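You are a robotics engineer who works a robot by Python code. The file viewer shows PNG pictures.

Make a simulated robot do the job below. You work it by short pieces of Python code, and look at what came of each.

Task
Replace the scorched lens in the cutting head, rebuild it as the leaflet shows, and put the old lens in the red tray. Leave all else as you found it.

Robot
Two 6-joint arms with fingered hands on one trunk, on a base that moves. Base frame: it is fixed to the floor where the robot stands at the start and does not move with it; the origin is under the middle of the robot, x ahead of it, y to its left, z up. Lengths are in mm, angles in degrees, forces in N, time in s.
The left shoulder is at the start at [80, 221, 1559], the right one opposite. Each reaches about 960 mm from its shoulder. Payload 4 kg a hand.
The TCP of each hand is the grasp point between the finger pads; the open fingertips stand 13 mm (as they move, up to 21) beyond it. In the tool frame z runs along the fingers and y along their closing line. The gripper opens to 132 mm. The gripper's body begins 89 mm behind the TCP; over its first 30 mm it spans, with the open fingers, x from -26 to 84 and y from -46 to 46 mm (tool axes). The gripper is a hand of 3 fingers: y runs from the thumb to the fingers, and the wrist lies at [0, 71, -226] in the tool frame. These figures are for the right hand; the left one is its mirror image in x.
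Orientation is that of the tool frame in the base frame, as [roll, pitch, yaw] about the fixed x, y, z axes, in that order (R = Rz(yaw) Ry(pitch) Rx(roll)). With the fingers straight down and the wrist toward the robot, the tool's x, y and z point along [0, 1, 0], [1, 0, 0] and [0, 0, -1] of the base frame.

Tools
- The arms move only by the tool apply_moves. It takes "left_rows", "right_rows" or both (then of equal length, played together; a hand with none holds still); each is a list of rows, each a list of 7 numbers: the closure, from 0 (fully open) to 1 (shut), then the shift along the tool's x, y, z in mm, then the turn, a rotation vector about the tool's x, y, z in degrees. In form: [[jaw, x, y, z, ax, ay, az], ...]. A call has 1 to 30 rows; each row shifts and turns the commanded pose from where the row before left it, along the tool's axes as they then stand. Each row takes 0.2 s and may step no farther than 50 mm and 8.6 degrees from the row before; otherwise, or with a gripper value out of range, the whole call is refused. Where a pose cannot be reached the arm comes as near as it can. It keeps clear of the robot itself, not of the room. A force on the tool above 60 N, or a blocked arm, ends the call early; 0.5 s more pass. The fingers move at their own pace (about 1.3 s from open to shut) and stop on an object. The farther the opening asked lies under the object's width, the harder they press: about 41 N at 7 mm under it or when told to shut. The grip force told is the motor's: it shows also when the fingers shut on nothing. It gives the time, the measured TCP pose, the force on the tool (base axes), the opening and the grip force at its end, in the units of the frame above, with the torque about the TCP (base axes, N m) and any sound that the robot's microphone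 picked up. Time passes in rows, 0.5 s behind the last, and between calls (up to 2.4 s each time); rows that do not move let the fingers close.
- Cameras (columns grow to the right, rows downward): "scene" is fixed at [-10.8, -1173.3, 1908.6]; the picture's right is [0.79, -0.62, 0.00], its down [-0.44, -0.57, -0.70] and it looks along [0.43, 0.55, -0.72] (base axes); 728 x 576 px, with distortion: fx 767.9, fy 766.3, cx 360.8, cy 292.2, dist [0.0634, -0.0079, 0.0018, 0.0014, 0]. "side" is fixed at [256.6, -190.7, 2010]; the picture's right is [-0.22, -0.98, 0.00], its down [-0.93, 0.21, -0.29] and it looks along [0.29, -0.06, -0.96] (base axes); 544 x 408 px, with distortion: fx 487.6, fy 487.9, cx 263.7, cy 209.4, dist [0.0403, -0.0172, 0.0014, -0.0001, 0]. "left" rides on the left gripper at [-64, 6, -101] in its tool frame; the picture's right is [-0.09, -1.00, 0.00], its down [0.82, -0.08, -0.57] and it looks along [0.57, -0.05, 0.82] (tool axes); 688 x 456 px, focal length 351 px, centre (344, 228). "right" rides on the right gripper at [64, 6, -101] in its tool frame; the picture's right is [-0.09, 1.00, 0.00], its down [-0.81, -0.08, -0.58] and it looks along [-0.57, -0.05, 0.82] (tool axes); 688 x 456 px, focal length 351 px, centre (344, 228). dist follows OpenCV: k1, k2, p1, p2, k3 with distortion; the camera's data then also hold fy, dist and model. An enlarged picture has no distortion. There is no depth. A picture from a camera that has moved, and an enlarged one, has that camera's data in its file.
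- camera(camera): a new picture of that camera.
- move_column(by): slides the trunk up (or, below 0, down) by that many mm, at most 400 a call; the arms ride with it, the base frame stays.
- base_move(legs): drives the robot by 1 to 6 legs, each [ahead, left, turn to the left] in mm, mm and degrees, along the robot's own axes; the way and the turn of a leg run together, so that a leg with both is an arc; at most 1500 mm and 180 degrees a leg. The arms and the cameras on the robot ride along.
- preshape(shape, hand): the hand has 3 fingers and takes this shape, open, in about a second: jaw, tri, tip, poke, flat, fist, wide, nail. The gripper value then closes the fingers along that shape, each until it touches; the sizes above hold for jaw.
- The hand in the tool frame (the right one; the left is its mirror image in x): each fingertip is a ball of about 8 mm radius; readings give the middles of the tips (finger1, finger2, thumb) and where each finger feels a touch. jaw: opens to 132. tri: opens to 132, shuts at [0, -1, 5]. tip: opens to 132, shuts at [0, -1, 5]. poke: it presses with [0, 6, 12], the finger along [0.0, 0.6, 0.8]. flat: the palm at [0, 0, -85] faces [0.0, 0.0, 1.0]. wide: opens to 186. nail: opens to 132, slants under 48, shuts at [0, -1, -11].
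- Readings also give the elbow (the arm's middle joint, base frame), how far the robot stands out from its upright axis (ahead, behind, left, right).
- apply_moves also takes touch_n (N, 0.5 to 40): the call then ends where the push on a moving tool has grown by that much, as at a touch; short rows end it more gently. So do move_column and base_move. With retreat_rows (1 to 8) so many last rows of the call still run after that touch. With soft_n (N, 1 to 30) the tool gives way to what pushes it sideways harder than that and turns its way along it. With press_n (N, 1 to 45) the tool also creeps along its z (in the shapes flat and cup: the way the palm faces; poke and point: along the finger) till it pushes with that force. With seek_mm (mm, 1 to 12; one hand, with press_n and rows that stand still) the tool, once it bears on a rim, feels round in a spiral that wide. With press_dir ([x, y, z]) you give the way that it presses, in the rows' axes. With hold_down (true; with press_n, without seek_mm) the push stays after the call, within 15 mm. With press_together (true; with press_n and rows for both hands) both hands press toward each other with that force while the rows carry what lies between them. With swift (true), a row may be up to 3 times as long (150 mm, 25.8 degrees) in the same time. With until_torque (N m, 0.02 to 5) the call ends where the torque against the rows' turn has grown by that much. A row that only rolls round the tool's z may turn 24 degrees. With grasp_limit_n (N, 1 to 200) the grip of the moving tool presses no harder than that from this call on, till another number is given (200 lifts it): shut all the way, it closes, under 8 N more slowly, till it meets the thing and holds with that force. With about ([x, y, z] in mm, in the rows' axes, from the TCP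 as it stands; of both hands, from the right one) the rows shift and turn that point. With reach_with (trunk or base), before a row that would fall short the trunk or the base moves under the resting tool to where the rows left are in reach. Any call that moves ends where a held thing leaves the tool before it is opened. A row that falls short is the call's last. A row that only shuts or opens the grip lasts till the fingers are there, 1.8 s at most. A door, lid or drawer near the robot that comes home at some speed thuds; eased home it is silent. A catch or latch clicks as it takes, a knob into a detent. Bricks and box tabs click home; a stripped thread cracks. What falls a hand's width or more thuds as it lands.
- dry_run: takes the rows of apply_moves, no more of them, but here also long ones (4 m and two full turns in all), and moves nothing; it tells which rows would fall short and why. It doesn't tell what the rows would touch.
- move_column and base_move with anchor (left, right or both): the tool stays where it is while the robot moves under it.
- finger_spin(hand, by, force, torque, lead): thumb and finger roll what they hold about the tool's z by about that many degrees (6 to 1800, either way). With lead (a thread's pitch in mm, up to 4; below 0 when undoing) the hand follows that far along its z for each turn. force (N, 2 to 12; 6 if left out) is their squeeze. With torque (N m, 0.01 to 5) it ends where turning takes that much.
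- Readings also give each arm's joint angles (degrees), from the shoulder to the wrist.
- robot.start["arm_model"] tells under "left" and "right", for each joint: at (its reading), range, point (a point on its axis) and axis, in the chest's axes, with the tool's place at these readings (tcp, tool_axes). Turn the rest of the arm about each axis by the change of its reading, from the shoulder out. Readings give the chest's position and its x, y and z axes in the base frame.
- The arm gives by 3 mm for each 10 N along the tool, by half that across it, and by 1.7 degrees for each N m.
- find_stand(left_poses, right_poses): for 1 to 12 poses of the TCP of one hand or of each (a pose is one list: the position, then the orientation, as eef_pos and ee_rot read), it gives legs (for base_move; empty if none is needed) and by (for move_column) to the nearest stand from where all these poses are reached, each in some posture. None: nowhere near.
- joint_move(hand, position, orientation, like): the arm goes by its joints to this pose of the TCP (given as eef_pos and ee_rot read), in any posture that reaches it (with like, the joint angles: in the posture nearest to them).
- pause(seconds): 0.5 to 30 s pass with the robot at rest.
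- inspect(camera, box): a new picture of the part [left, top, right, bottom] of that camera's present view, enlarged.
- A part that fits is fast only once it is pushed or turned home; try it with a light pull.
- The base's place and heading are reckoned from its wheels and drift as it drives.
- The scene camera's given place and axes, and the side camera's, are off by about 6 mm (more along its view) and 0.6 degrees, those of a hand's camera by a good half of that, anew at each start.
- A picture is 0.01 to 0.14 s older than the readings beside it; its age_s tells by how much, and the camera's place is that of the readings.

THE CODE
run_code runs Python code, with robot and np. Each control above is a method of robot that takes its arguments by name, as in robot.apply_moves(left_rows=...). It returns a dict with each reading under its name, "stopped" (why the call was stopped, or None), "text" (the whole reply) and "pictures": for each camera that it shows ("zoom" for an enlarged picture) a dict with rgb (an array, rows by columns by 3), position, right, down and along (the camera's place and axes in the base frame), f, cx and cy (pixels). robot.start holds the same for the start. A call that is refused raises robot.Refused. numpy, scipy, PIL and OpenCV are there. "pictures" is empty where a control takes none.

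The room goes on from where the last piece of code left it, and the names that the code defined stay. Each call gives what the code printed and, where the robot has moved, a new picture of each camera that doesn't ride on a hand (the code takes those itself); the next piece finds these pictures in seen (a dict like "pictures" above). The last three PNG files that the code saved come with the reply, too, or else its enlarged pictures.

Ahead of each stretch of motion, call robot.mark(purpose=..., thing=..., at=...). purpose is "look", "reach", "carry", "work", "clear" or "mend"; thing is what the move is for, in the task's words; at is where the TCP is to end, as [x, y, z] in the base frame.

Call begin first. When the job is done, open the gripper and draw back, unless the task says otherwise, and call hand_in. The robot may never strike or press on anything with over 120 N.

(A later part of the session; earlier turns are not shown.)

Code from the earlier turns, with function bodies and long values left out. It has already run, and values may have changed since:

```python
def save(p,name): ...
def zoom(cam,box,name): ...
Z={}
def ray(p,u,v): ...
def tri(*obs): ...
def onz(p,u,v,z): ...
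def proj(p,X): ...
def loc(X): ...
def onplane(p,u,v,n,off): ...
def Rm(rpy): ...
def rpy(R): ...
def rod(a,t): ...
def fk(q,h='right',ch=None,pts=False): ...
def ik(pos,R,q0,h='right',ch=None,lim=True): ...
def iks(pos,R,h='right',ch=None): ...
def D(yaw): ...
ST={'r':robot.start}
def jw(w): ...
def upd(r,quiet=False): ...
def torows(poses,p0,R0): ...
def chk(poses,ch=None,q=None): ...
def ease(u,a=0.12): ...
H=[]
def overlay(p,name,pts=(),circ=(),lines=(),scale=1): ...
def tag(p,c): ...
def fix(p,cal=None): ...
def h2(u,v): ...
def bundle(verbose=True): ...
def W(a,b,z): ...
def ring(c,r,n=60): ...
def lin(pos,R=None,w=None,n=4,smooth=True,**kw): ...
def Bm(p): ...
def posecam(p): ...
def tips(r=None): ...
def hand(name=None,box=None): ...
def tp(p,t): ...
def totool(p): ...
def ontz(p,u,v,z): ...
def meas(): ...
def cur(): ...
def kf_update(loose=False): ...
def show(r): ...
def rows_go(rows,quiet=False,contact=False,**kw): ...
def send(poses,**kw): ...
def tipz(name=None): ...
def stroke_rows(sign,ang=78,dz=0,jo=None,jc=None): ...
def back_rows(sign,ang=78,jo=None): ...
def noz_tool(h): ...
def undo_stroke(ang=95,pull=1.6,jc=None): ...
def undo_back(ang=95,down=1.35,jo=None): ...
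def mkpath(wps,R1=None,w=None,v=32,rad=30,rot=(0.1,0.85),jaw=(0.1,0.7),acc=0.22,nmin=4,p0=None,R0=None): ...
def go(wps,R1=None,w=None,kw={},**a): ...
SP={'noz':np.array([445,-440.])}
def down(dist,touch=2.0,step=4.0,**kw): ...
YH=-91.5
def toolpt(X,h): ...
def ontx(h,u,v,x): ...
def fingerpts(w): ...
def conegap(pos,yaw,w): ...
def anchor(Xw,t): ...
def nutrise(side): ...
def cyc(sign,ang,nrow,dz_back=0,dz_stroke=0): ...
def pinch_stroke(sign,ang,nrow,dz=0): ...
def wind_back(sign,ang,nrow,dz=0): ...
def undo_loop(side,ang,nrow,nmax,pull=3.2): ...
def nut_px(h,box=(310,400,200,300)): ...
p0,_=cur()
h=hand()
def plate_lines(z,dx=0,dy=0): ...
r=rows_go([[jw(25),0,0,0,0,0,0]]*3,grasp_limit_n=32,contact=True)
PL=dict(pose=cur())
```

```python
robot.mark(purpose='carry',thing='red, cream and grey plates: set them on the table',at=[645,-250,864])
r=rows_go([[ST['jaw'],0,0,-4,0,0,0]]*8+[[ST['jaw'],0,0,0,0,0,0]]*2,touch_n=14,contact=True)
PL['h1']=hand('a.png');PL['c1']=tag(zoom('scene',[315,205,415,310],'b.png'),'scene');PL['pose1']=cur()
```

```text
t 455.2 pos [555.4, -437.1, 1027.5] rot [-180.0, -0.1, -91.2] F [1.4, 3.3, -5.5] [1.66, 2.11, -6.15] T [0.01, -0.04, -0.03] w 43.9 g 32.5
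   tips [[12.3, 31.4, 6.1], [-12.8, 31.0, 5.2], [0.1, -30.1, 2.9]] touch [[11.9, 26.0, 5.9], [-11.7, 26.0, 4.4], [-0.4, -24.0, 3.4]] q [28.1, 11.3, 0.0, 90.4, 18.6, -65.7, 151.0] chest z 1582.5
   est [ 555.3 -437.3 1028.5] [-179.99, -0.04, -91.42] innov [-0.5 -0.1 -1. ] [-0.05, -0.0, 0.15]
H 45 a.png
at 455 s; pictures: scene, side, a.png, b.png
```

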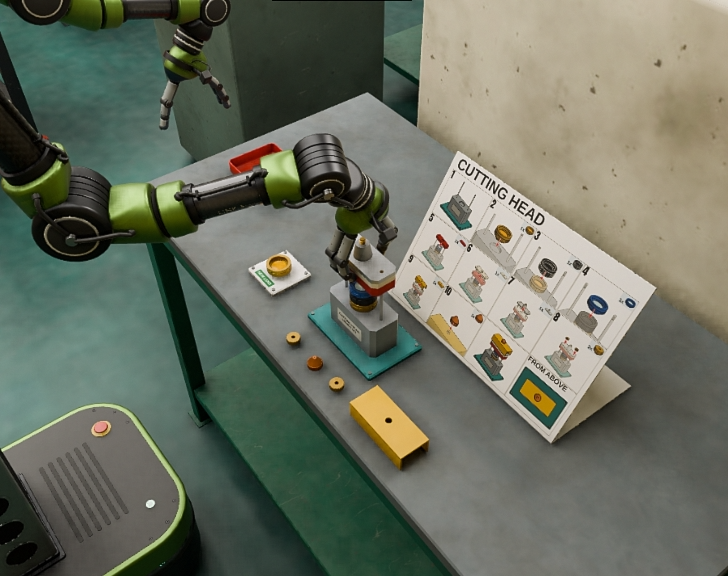

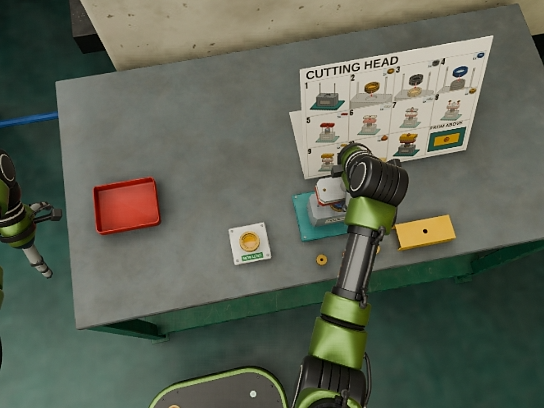

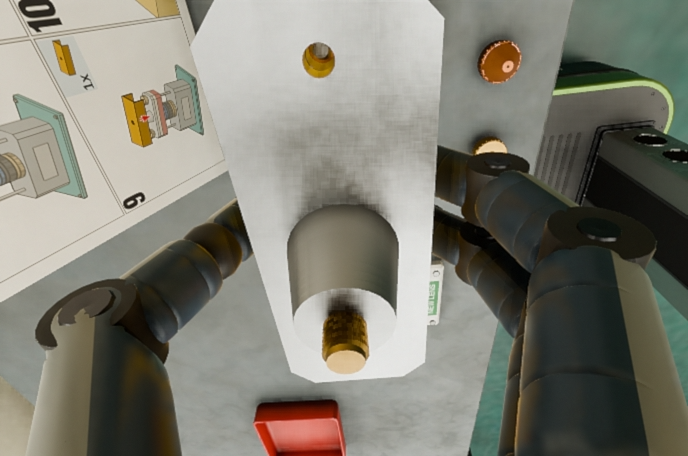

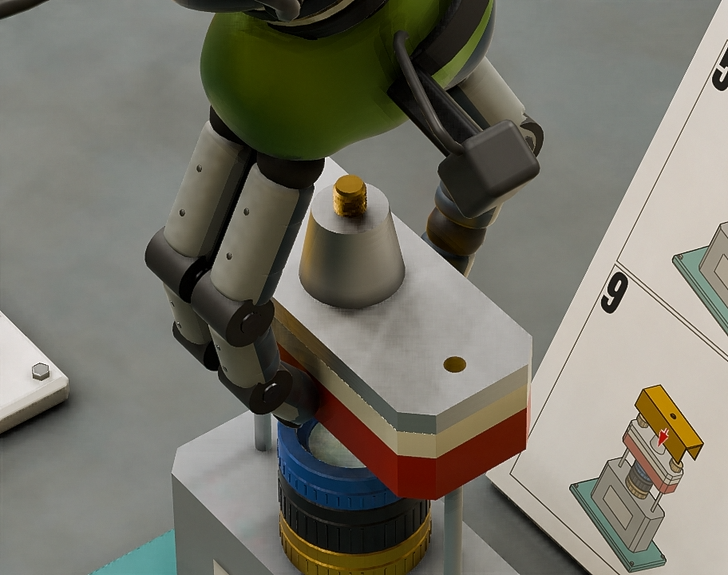

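```python
r=rows_go([[ST['jaw'],0,0,-4.5,0,0,0]]*4,touch_n=14)
PL['h2']=hand();PL['hz2']=hand('b.png',[260,10,380,110]);PL['c2']=tag(zoom('scene',[315,205,415,310],'c.png'),'scene');PL['pose2']=cur()
p0,_=cur()
if not r['stopped']:
    r=go([[p0[0],p0[1],1068],[646,-250,1055],[646,-250,874]],D(-80),rad=[14,60],rot=(0.1,0.7),v=24,acc=0.28)
    h=hand('a.png')
```

```text
t 456.6 pos [556.0, -436.8, 1045.4] rot [-180.0, -0.1, -91.2] F [-0.3, 0.2, -4.4]  T [0.02, 0.0, 0.0] w 43.8 g 32.3
   tips [[12.3, 31.4, 6.1], [-12.8, 31.0, 5.2], [0.1, -30.1, 2.9]] touch [[13.1, 26.4, 5.9], [-12.0, 25.9, 5.0], [-0.5, -24.0, 3.3]] q [28.1, 11.7, 0.0, 93.1, 18.1, -68.7, 152.1] chest z 1582.5
   est [ 555.5 -437.4 1046.1] [-179.99, -0.05, -91.38] innov [ 0.7 -0.2 -1.3] [-0.06, 0.0, 0.18]
H 46 None
H 47 b.png
t 461.5 pos [647.4, -248.6, 875.4] rot [-179.7, 0.2, -80.2] F [0.7, 0.0, -5.7]  T [0.0, -0.02, 0.01] w 43.6 g 32.1
   tips [[11.9, 30.6, 6.9], [-12.8, 31.0, 5.2], [0.1, -30.1, 2.9]] touch [[11.3, 25.5, 6.5], [-12.5, 25.9, 4.5], [-0.2, -23.6, 2.9]] q [4.8, 23.7, 0.0, 46.5, 18.2, -32.0, 153.3] chest z 1583.0
   est [ 646.4 -249.4  874.4] [-179.92, 0.07, -80.07] innov [0.9 1.4 0.8] [0.26, -0.21, -0.21]
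H 48 a.png
at 462 s; pictures: scene, side, b.png, c.png, a.png
```

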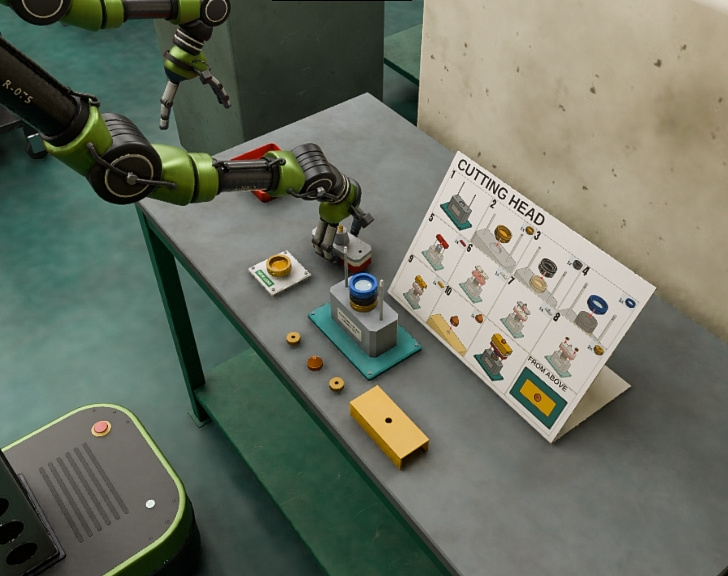

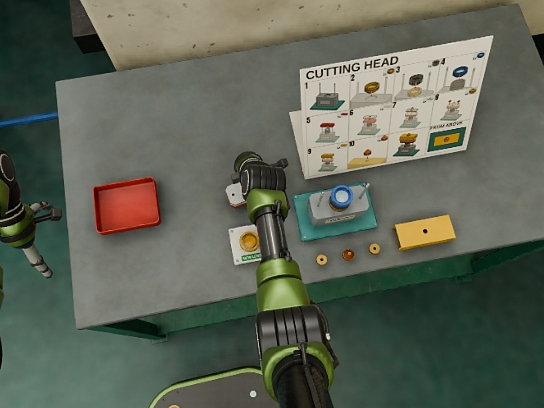

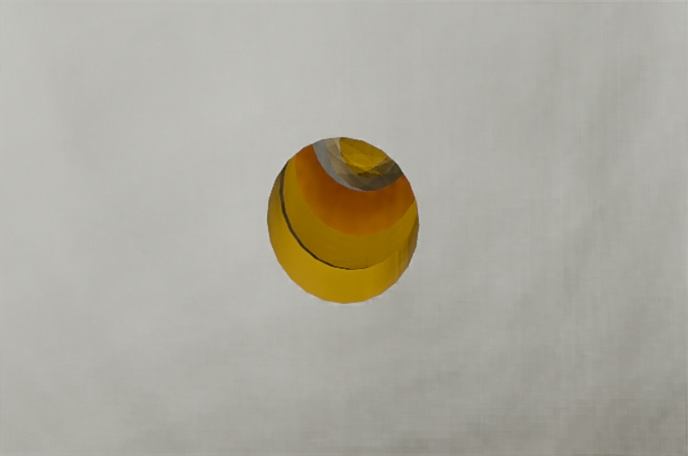

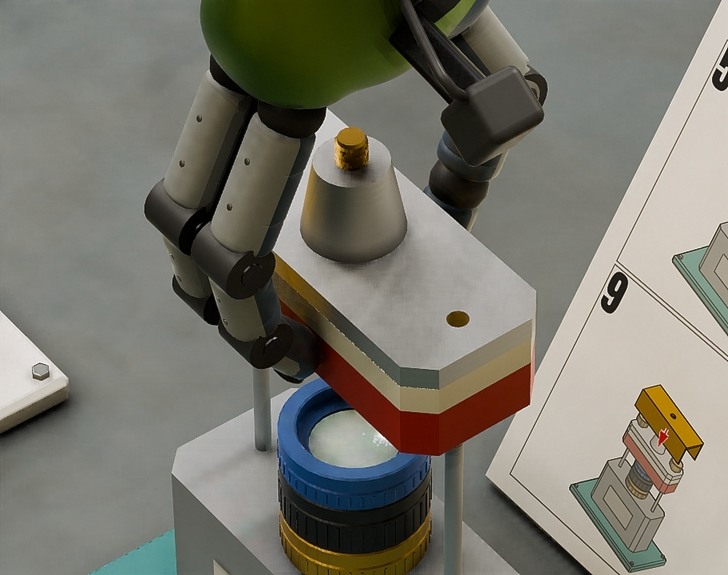

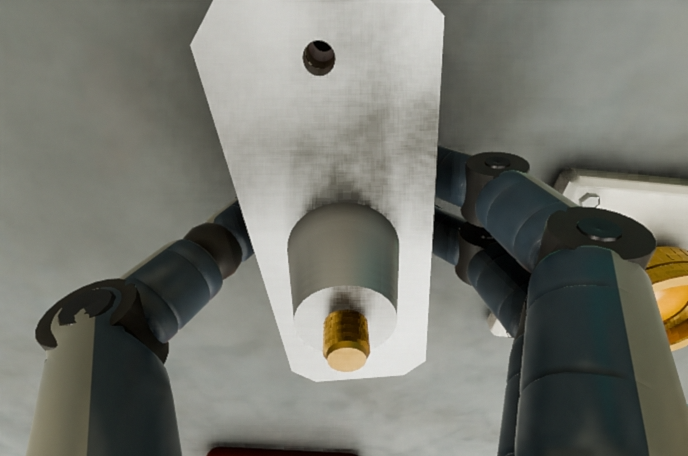

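```python
r=down(15,touch=4.5,step=3)
PL['h3']=hand('a.png');PL['table']=cur()
Z['c10']=tag(zoom('scene',[325,235,415,325],'b.png'),'scene')
Z['s10']=tag(zoom('side',[300,168,385,232],'c.png'),'side')
```

```text
t 463.2 pos [647.9, -249.5, 864.6] rot [-179.9, 0.3, -80.2] F [-0.3, 0.6, -2.7]  T [0.01, 0.05, 0.01] w 44.3 g 31.7
   tips [[12.1, 29.1, 4.3], [-12.3, 30.3, 5.4], [0.1, -30.1, 2.9]] touch [[12.3, 24.8, 4.9], [-12.3, 25.3, 5.8], [-0.3, -25.5, 2.8]] q [4.8, 25.3, 0.0, 42.1, 19.6, -29.5, 151.6] chest z 1582.9
   STOP stopped in row 5 (right hand): the force on the tool changed by as much as was asked; the commanded pose now lies on the row's line, as far along as the tool got
   est [ 648.1 -249.3  864.5] [-179.92, 0.13, -80.09] innov [1.7 0.2 5.2] [0.24, 0.04, -0.07]
H 49 a.png
at 463 s; pictures: scene, side, a.png, b.png, c.png
```

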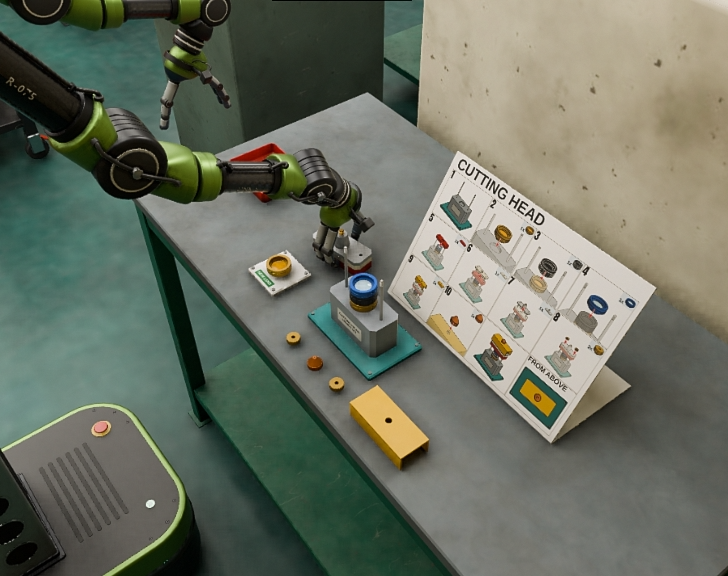

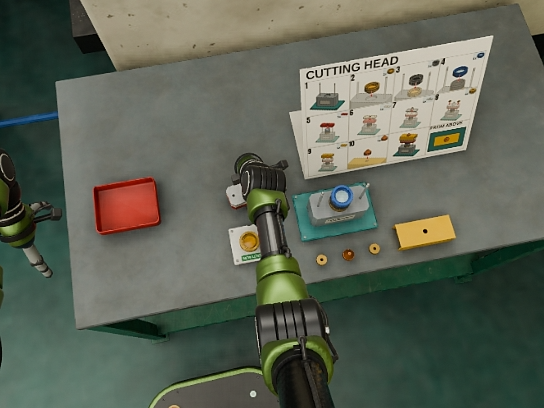

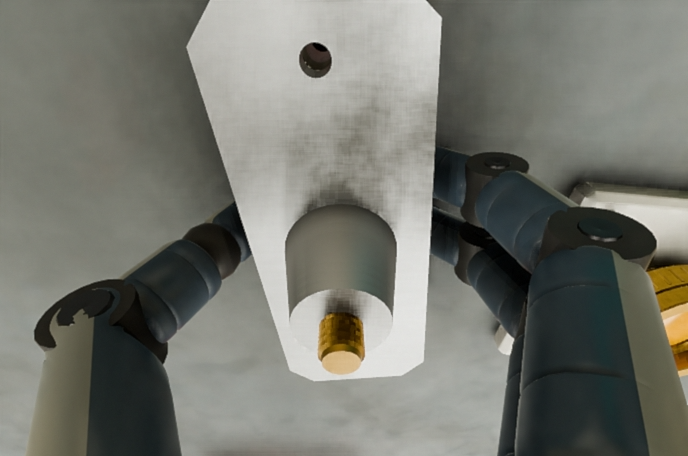

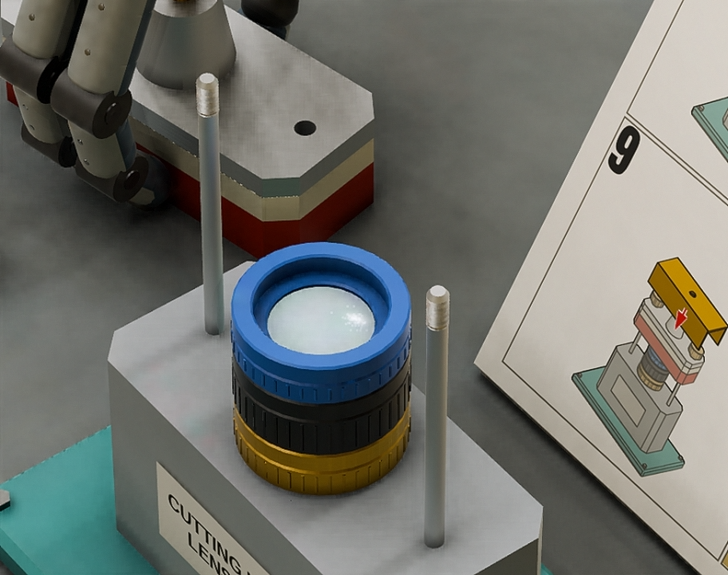

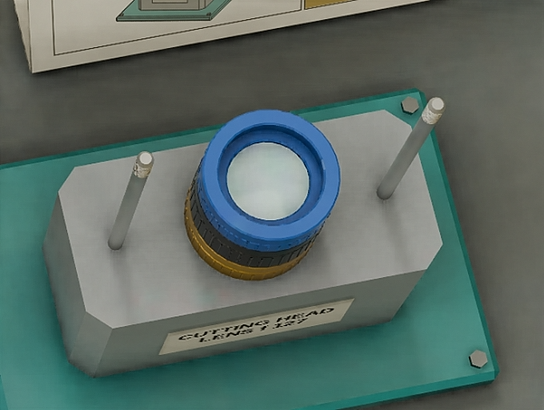

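```python
c10,s10=fix(Z['c10']),fix(Z['s10'])
RL,e=tri((c10,207,77),(s10,145,158));print('rod L',RL,loc(RL),e)
RR,e=tri((c10,438,290),(s10,436,103));print('rod R',RR,loc(RR),e)
BT,e=tri((c10,321.5,305),(s10,270,175));print('blue top',BT,loc(BT),e)
for a,b in [((107,359),(111,328)),((114,331),(82,312)),((542,507),(388,109)),((250,261),(77,165))]:
    X,e=tri((c10,*a),(s10,*b));print('block',loc(X),e)
overlay(c10,'a.png',lines=[ring(W(0,0,z),24) for z in (933.5,950,969,983.5)],scale=2)
robot.mark(purpose='clear',thing='red, cream and grey plates',at=[647,-249,950])
j=ST['jaw']
r=rows_go([[j,0,0,1.0,0,0,0],[jw(44),0,0,0,0,0,0],[jw(52),0,0,0,0,0,0],[jw(66),0,0,-0.6,0,0,0]],contact=True)
PL['h4']=hand('b.png');PL['table2']=cur();PL['hz4']=hand('c.png',[260,10,380,110])
```

```text
rod L [ 556.5 -387.  1028.7] [  -0.4   50.5 1028.7] [0.1, 0.1]
rod R [ 554.7 -487.6 1028.1] [   0.4  -50.1 1028.1] [0.1, 0.1]
blue top [ 555.4 -437.4  982.4] [ -0.2   0.1 982.4] [0.2, 0.2]
block [-31.7  58.7 933. ] [0.0, 0.0]
block [-23.4  67.4 931.9] [0.1, 0.1]
block [ 30.4 -59.4 934.4] [0.3, 0.3]
block [ 24.1  60.  940.5] [4.7, 4.7]
t 464.7 pos [648.6, -248.2, 863.4] rot [-179.7, 0.2, -80.2] F [0.6, 0.7, -0.3]  T [0.05, -0.01, -0.04] w 65.1 g 0.0
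   tips [[11.7, 41.3, 5.6], [-12.3, 41.4, 4.9], [0.2, -42.1, 4.2]] touch None q [4.8, 25.4, 0.0, 41.7, 20.0, -29.0, 151.3] chest z 1582.5
   est [ 648.1 -249.3  864.1] [-179.92, 0.13, -80.09] innov [-1.2  0.7  0.3] [0.09, -0.14, -0.13]
H 50 b.png
H 51 c.png
at 465 s; pictures: scene, side, a.png, b.png, c.png
```

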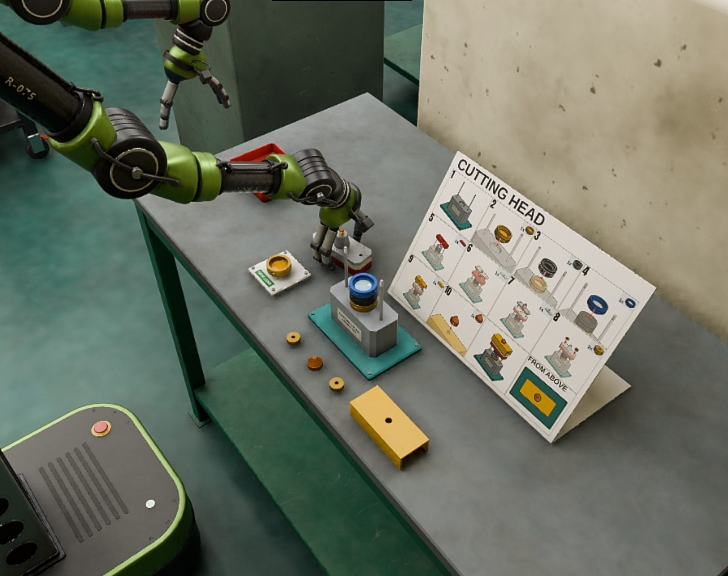

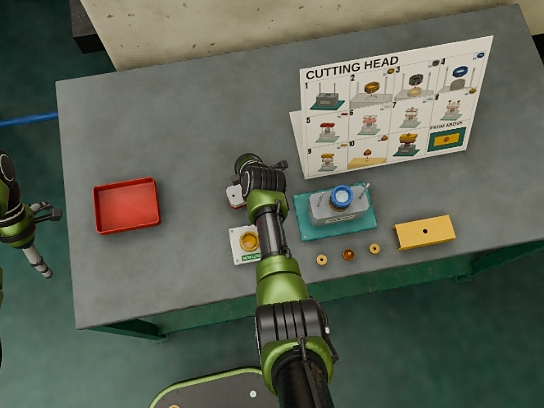

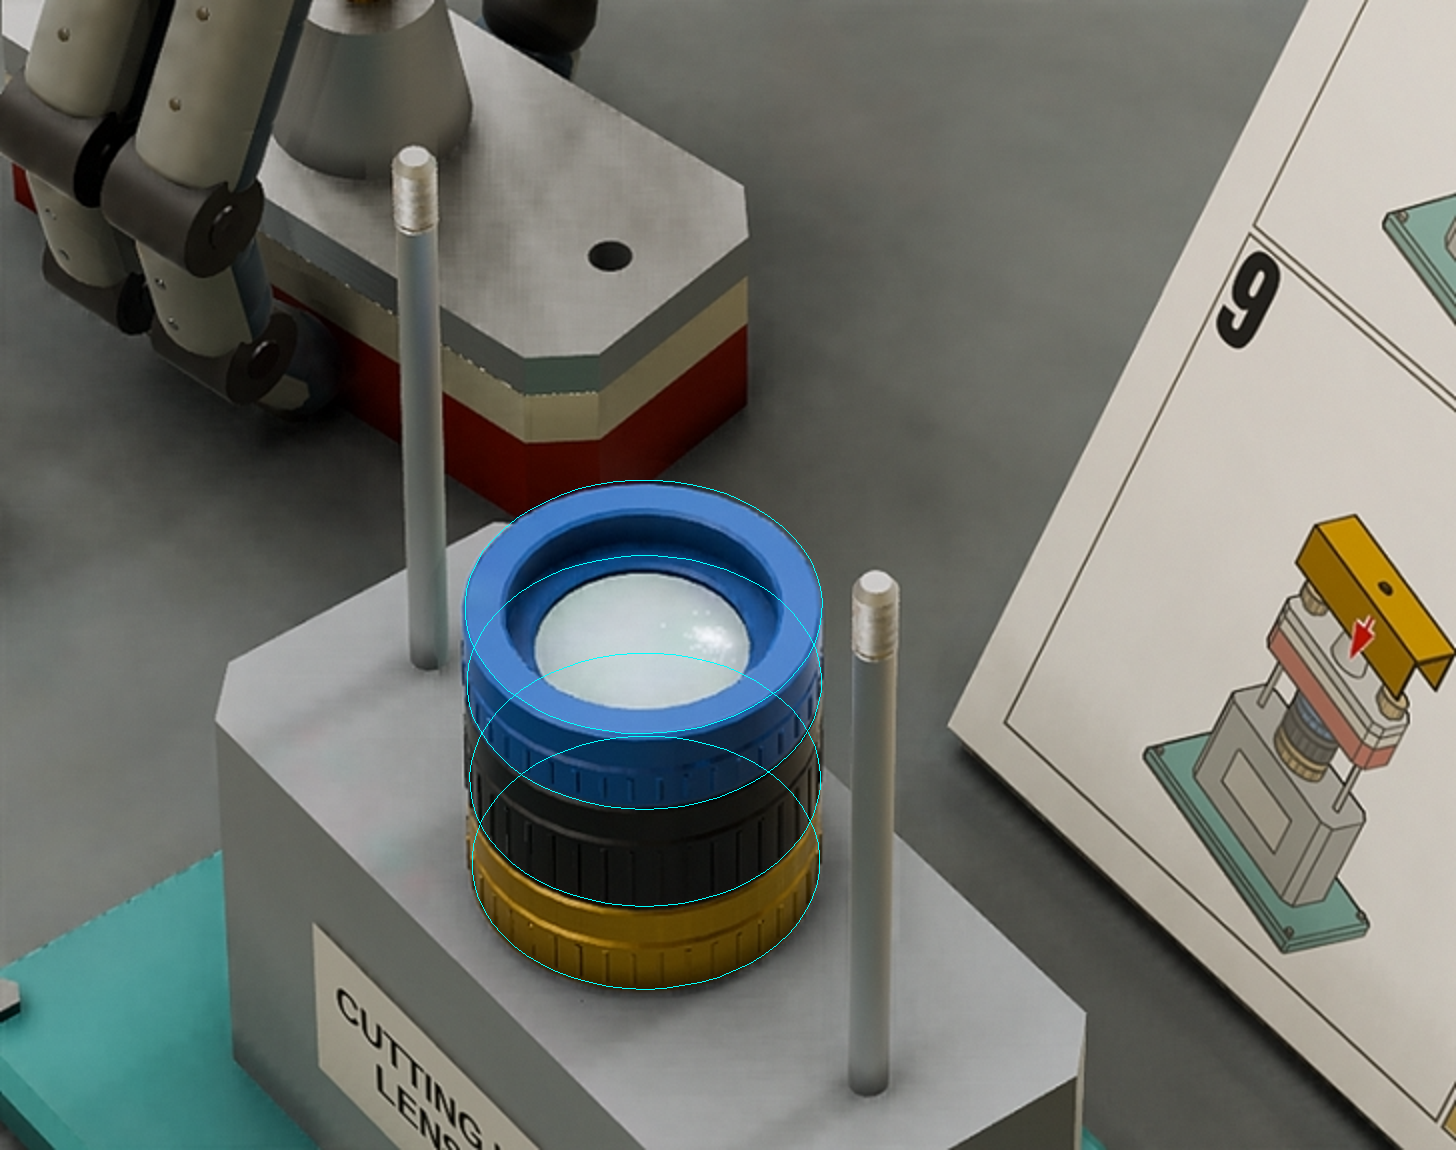

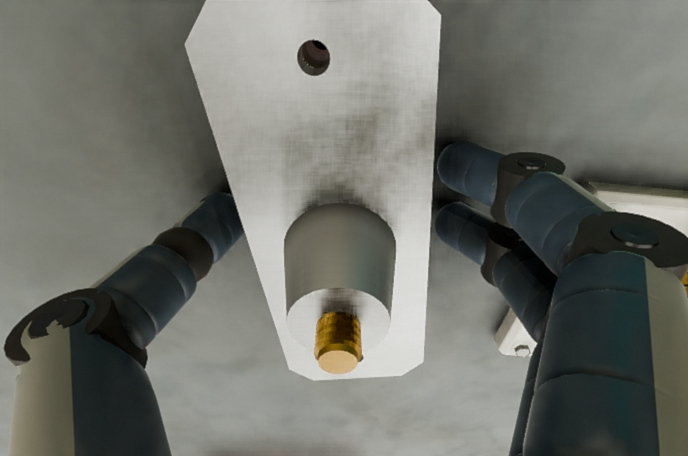

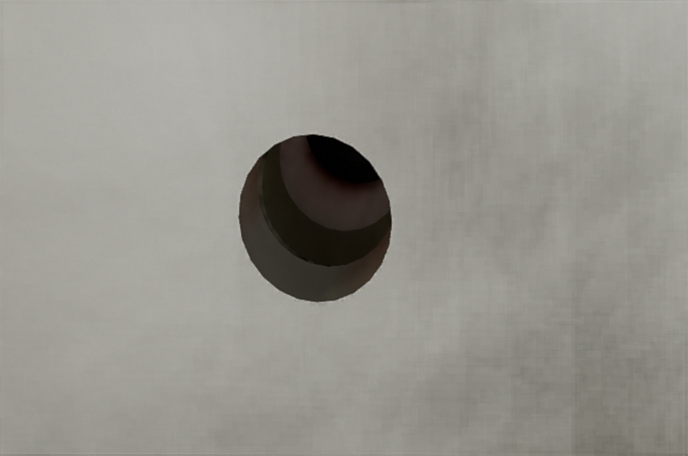

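```python
C0=np.array([555.5,-437.4])
robot.mark(purpose='reach',thing='black and blue rings',at=[555.5,-437.4,963.5])
p0,_=cur()
r=go([[p0[0],p0[1],1062],[555.5,-437.4,1066],[555.5,-437.4,1003]],D(-80),w=66,rad=[85,25],v=38)
h=hand(None,[170,80,510,305])
overlay(fix(h),'a.png',lines=[ring(W(0,0,982.5),24),ring(W(0,0,982.5),18.5)],scale=2)
```

```text
t 468.2 pos [554.0, -436.7, 1002.8] rot [180.0, 0.0, -80.1] F [-0.3, -0.1, 1.2]  T [0.06, 0.0, -0.01] w 65.2 g 0.1
   tips [[11.7, 41.3, 5.6], [-12.3, 41.4, 4.9], [0.2, -42.1, 4.2]] touch None q [29.7, 12.2, 0.0, 85.2, 26.5, -66.5, 136.5] chest z 1582.4
   est [ 554.5 -437.7 1003. ] [-179.99, -0.02, -80.05] innov [-1.7 -0.7  0. ] [-0.05, -0.04, -0.15]
H 52 None
at 468 s; pictures: scene, side, a.png
```

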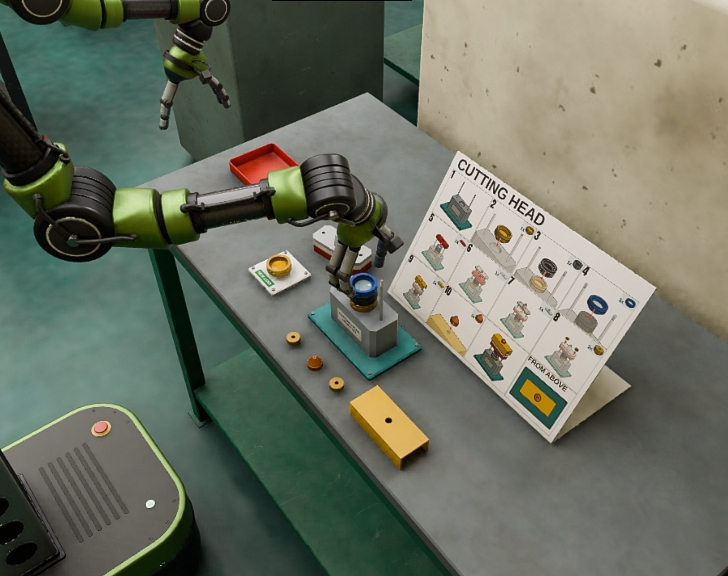

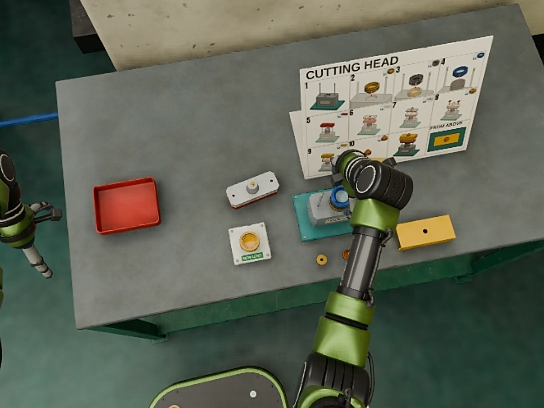

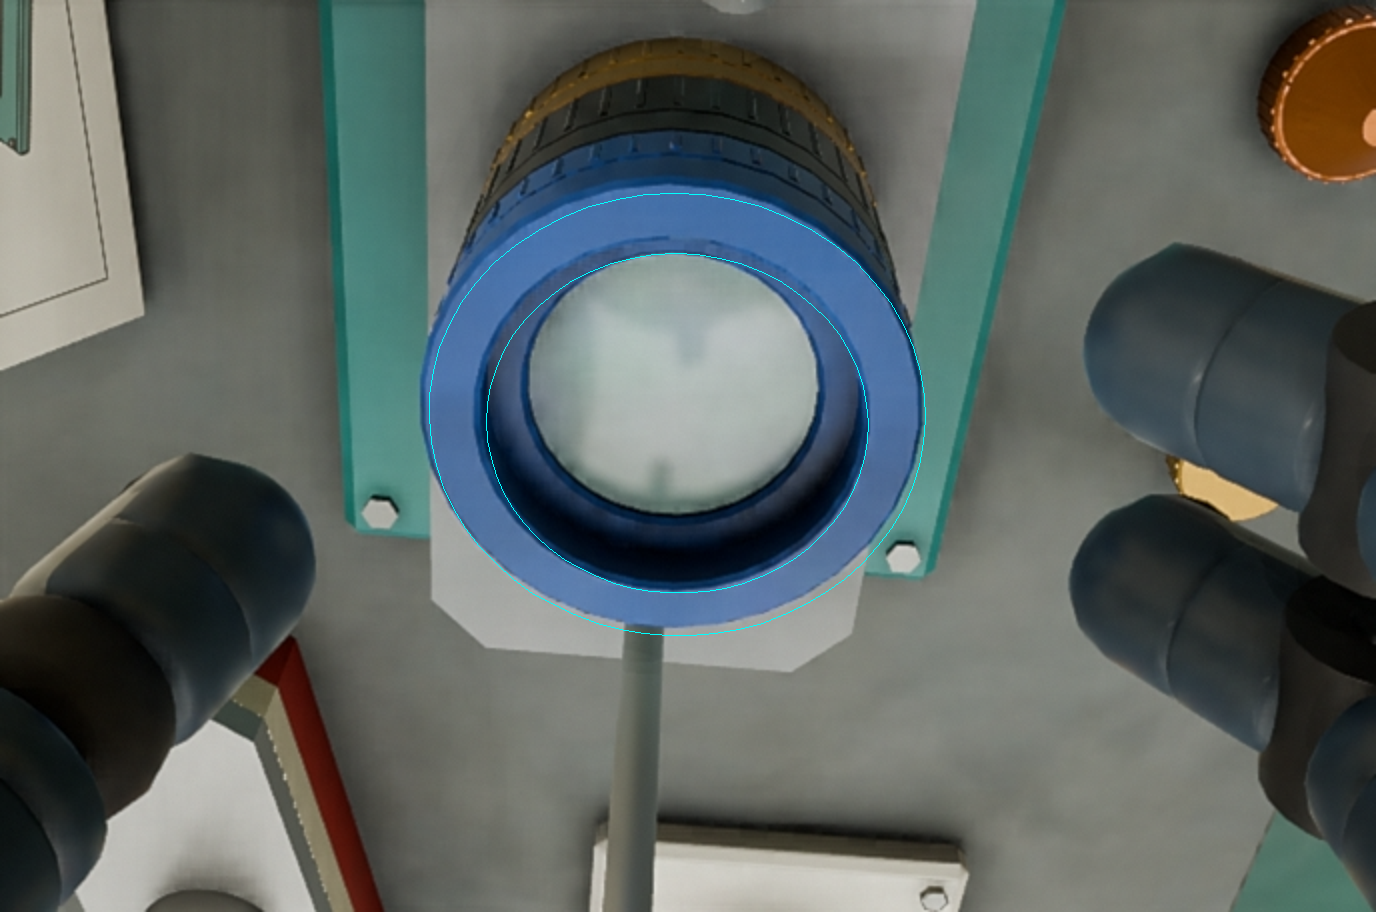

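```python
def circfit(h,pts,z):
    X=np.array([ontz(h,u,v,z)[:2] for u,v in pts]);A=np.c_[2*X,np.ones(len(X))];s=np.linalg.lstsq(A,(X**2).sum(1),rcond=None)[0]
    return np.r_[s[:2],z],float(np.sqrt(s[2]+s[0]**2+s[1]**2))
t,rr=circfit(H[52],[h2(*p) for p in [(421,400),(922,400),(672,180),(672,627),(500,570),(850,566)]],20.5);print(t,rr)
anchor(W(0,0,982.5),t)
tgt=W(0,0,963.5)-D(-80)@np.array([0,0.6,0])
r=lin(tgt,D(-80),w=62,n=5,quiet=True)
r=rows_go([[jw(22),0,0,0,0,0,0]]*3,grasp_limit_n=15,contact=True)
RG=dict(pose=cur());RG['h0']=hand('a.png');RG['c0']=tag(zoom('scene',[325,235,415,325],'b.png'),'scene')
robot.mark(purpose='carry',thing='black and blue rings: set them on the table',at=[445,-305,872])
r=rows_go([[ST['jaw'],0,0,-3.5,0,0,0]]*4,touch_n=8,contact=True)
RG['h1']=hand();RG['pose1']=cur();RG['c1']=tag(zoom('scene',[325,235,415,325],'c.png'),'scene')
```

```text
[-0.2 -2.5 20.5] 24.157191151446156
anchored [ 553. -438. 1003.]
t 470.9 pos [557.8, -436.2, 963.7] rot [-179.9, 0.0, -80.1] F [0.3, 0.8, -0.4] [-0.02, -0.08, 0.11] T [0.01, -0.02, -0.01] w 40.6 g 14.8
   tips [[12.6, 29.4, 5.6], [-12.3, 27.8, 4.8], [-0.5, -27.3, 3.4]] touch [[7.7, 24.2, 4.9], [-8.2, 24.5, 5.5], [-0.2, -21.1, 3.3]] q [29.4, 12.9, 0.0, 77.7, 27.9, -60.2, 133.3] chest z 1582.4
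   est [ 556.2 -437.   963.6] [-179.99, -0.0, -80.04] innov [0.7 1.1 0.2] [-0.02, -0.09, -0.1]
H 53 a.png
t 472.3 pos [556.6, -436.8, 978.1] rot [-179.9, -0.1, -80.1] F [0.2, -0.2, -0.9]  T [0.01, -0.08, -0.01] w 40.6 g 14.9
   tips [[12.6, 29.4, 5.6], [-12.3, 27.8, 4.8], [-0.5, -27.3, 3.4]] touch [[7.5, 23.4, 5.6], [-9.4, 24.8, 5.0], [-0.1, -20.7, 3.5]] q [29.5, 12.6, 0.0, 80.5, 27.3, -62.6, 134.6] chest z 1582.4
   est [ 556.2 -437.   977.6] [-179.99, -0.0, -80.04] innov [ 0.2 -0.9  0. ] [-0.13, -0.15, -0.11]
H 54 None
at 472 s; pictures: scene, side, a.png, b.png, c.png
```

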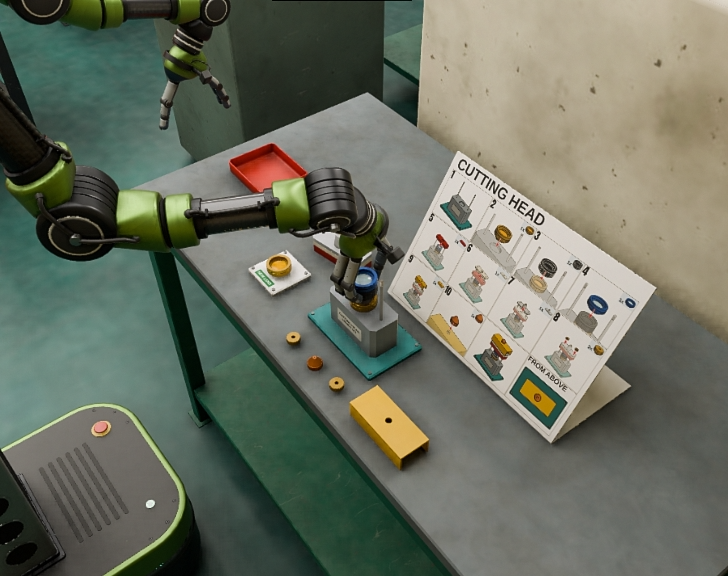

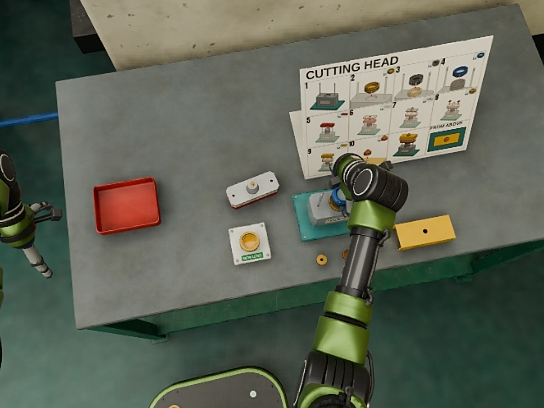

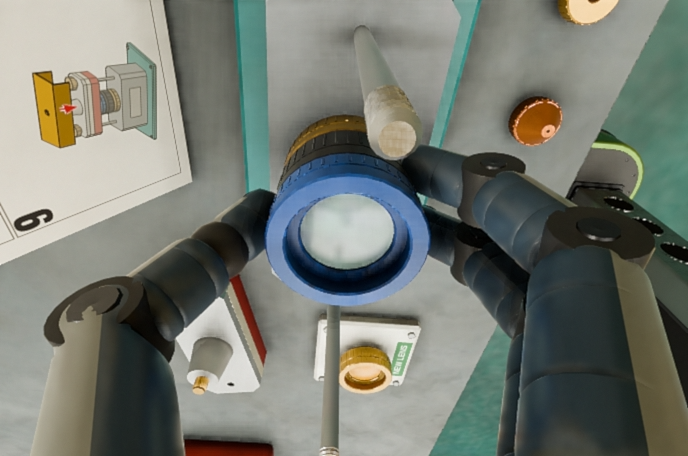

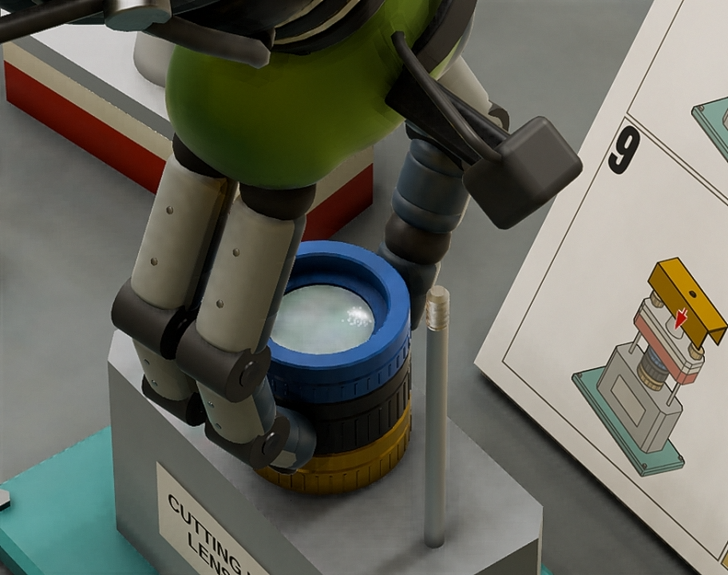

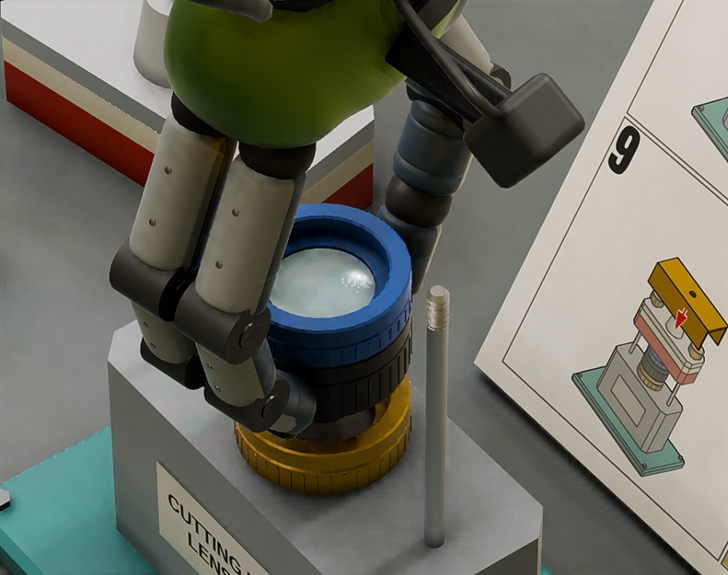

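```python
p0,_=cur()
r=go([[p0[0],p0[1],990],[455,-435,992],[445,-305,975],[445,-305,882]],D(-65),rad=[8,50,45],rot=(0.3,0.8),v=26,kw=dict(quiet=True))
r=down(18,step=3.6)
RG['table']=cur();RG['h2']=hand('a.png')
Z['c11']=tag(zoom('scene',[325,255,405,335],'b.png'),'scene')
Z['s11']=tag(zoom('side',[300,168,385,232],'c.png'),'side')
```

```text
t 477.3 pos [446.4, -304.4, 869.9] rot [179.9, 0.0, -65.0] F [-1.2, -1.6, 0.5]  T [-0.06, 0.04, -0.02] w 40.4 g 15.1
   tips [[11.6, 27.9, 4.7], [-12.3, 27.8, 4.8], [0.2, -29.2, 4.3]] touch [[9.3, 23.7, 5.3], [-8.7, 22.9, 5.3], [-0.3, -21.9, 3.6]] q [20.7, -6.9, 0.0, 84.9, 35.1, -53.2, 119.1] chest z 1582.4
   STOP stopped in row 5 (right hand): the force on the tool changed by as much as was asked; the commanded pose now lies on the row's line, as far along as the tool got
   est [ 445.3 -304.3  870.3] [179.96, 0.01, -64.99] innov [0.6 1.2 6.1] [-0.0, 0.08, 0.01]
H 55 a.png
at 477 s; pictures: scene, side, a.png, b.png, c.png
```

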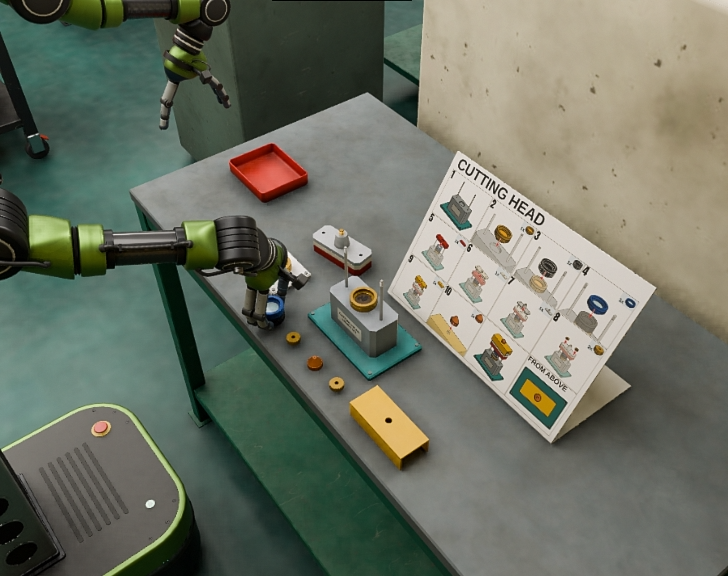

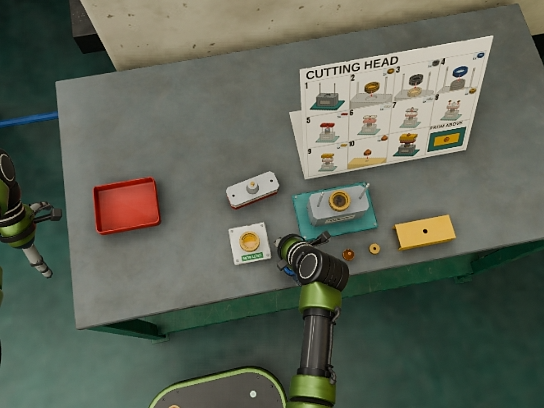

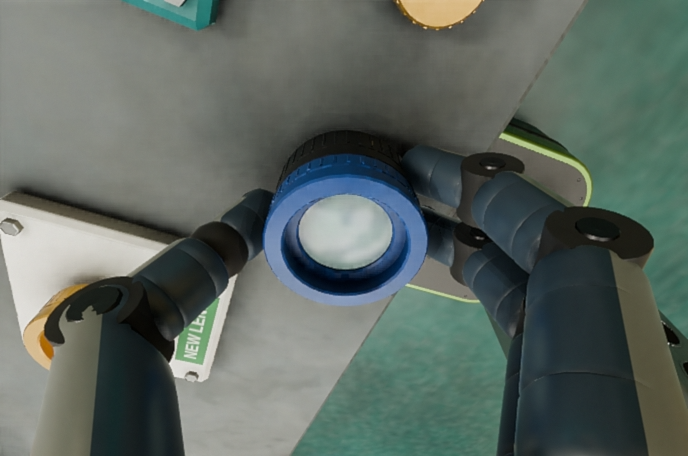

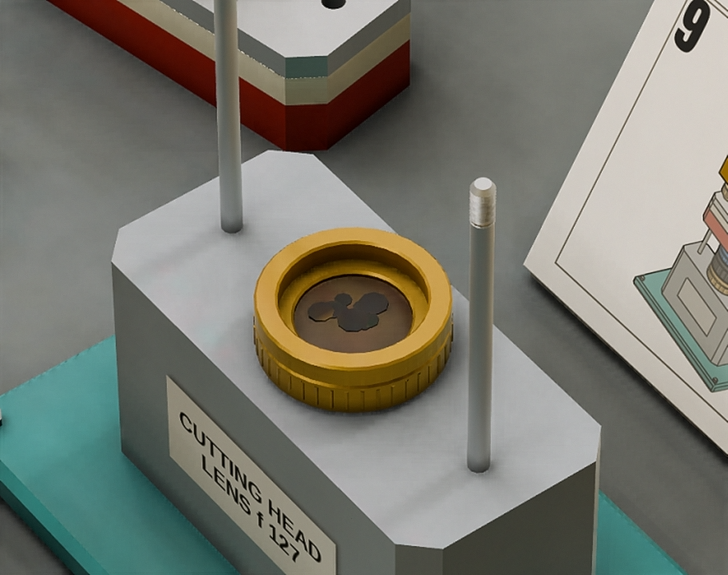

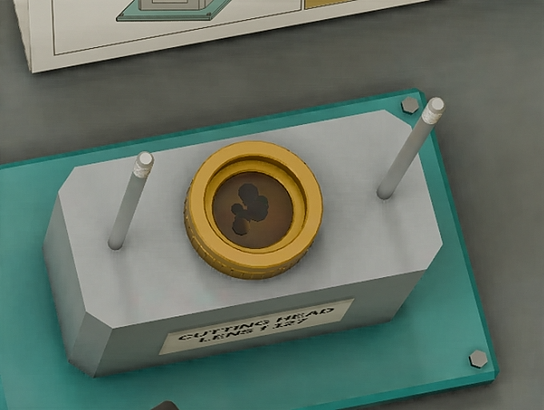

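```python
robot.mark(purpose='clear',thing='black and blue rings',at=[445,-305,930])
j=ST['jaw']
r=rows_go([[jw(44),0,0,0.3,0,0,0],[jw(62),0,0,0,0,0,0]],quiet=True)
RG['h3']=hand('b.png');RG['table2']=cur()
robot.mark(purpose='reach',thing='old scorched lens',at=[555.5,-437.4,948])
p0,_=cur()
r=go([[p0[0],p0[1],975],[462,-436,1015],[556,-437.3,1015],[556,-437.3,972]],D(-80),w=62,rad=[45,45,22],rot=(0.15,0.6),v=34)
h=hand(None,[170,80,510,305])
overlay(fix(h),'a.png',lines=[ring(W(0,0,949.3),24)],scale=2)
```

```text
H 56 b.png
t 481.9 pos [556.9, -439.0, 973.3] rot [180.0, -0.1, -80.1] F [0.5, 1.6, 0.0]  T [-0.02, 0.0, -0.03] w 61.7 g 0.2
   tips [[12.2, 38.8, 5.3], [-11.8, 39.3, 5.0], [0.5, -40.2, 3.2]] touch None q [29.6, 12.8, 0.0, 79.3, 27.5, -61.9, 133.9] chest z 1583.4
   est [ 556.2 -438.   972.6] [180.0, -0.04, -80.04] innov [ 0.5 -1.7  1.2] [-0.14, -0.02, -0.13]
H 57 None
at 482 s; pictures: scene, side, b.png, a.png
```

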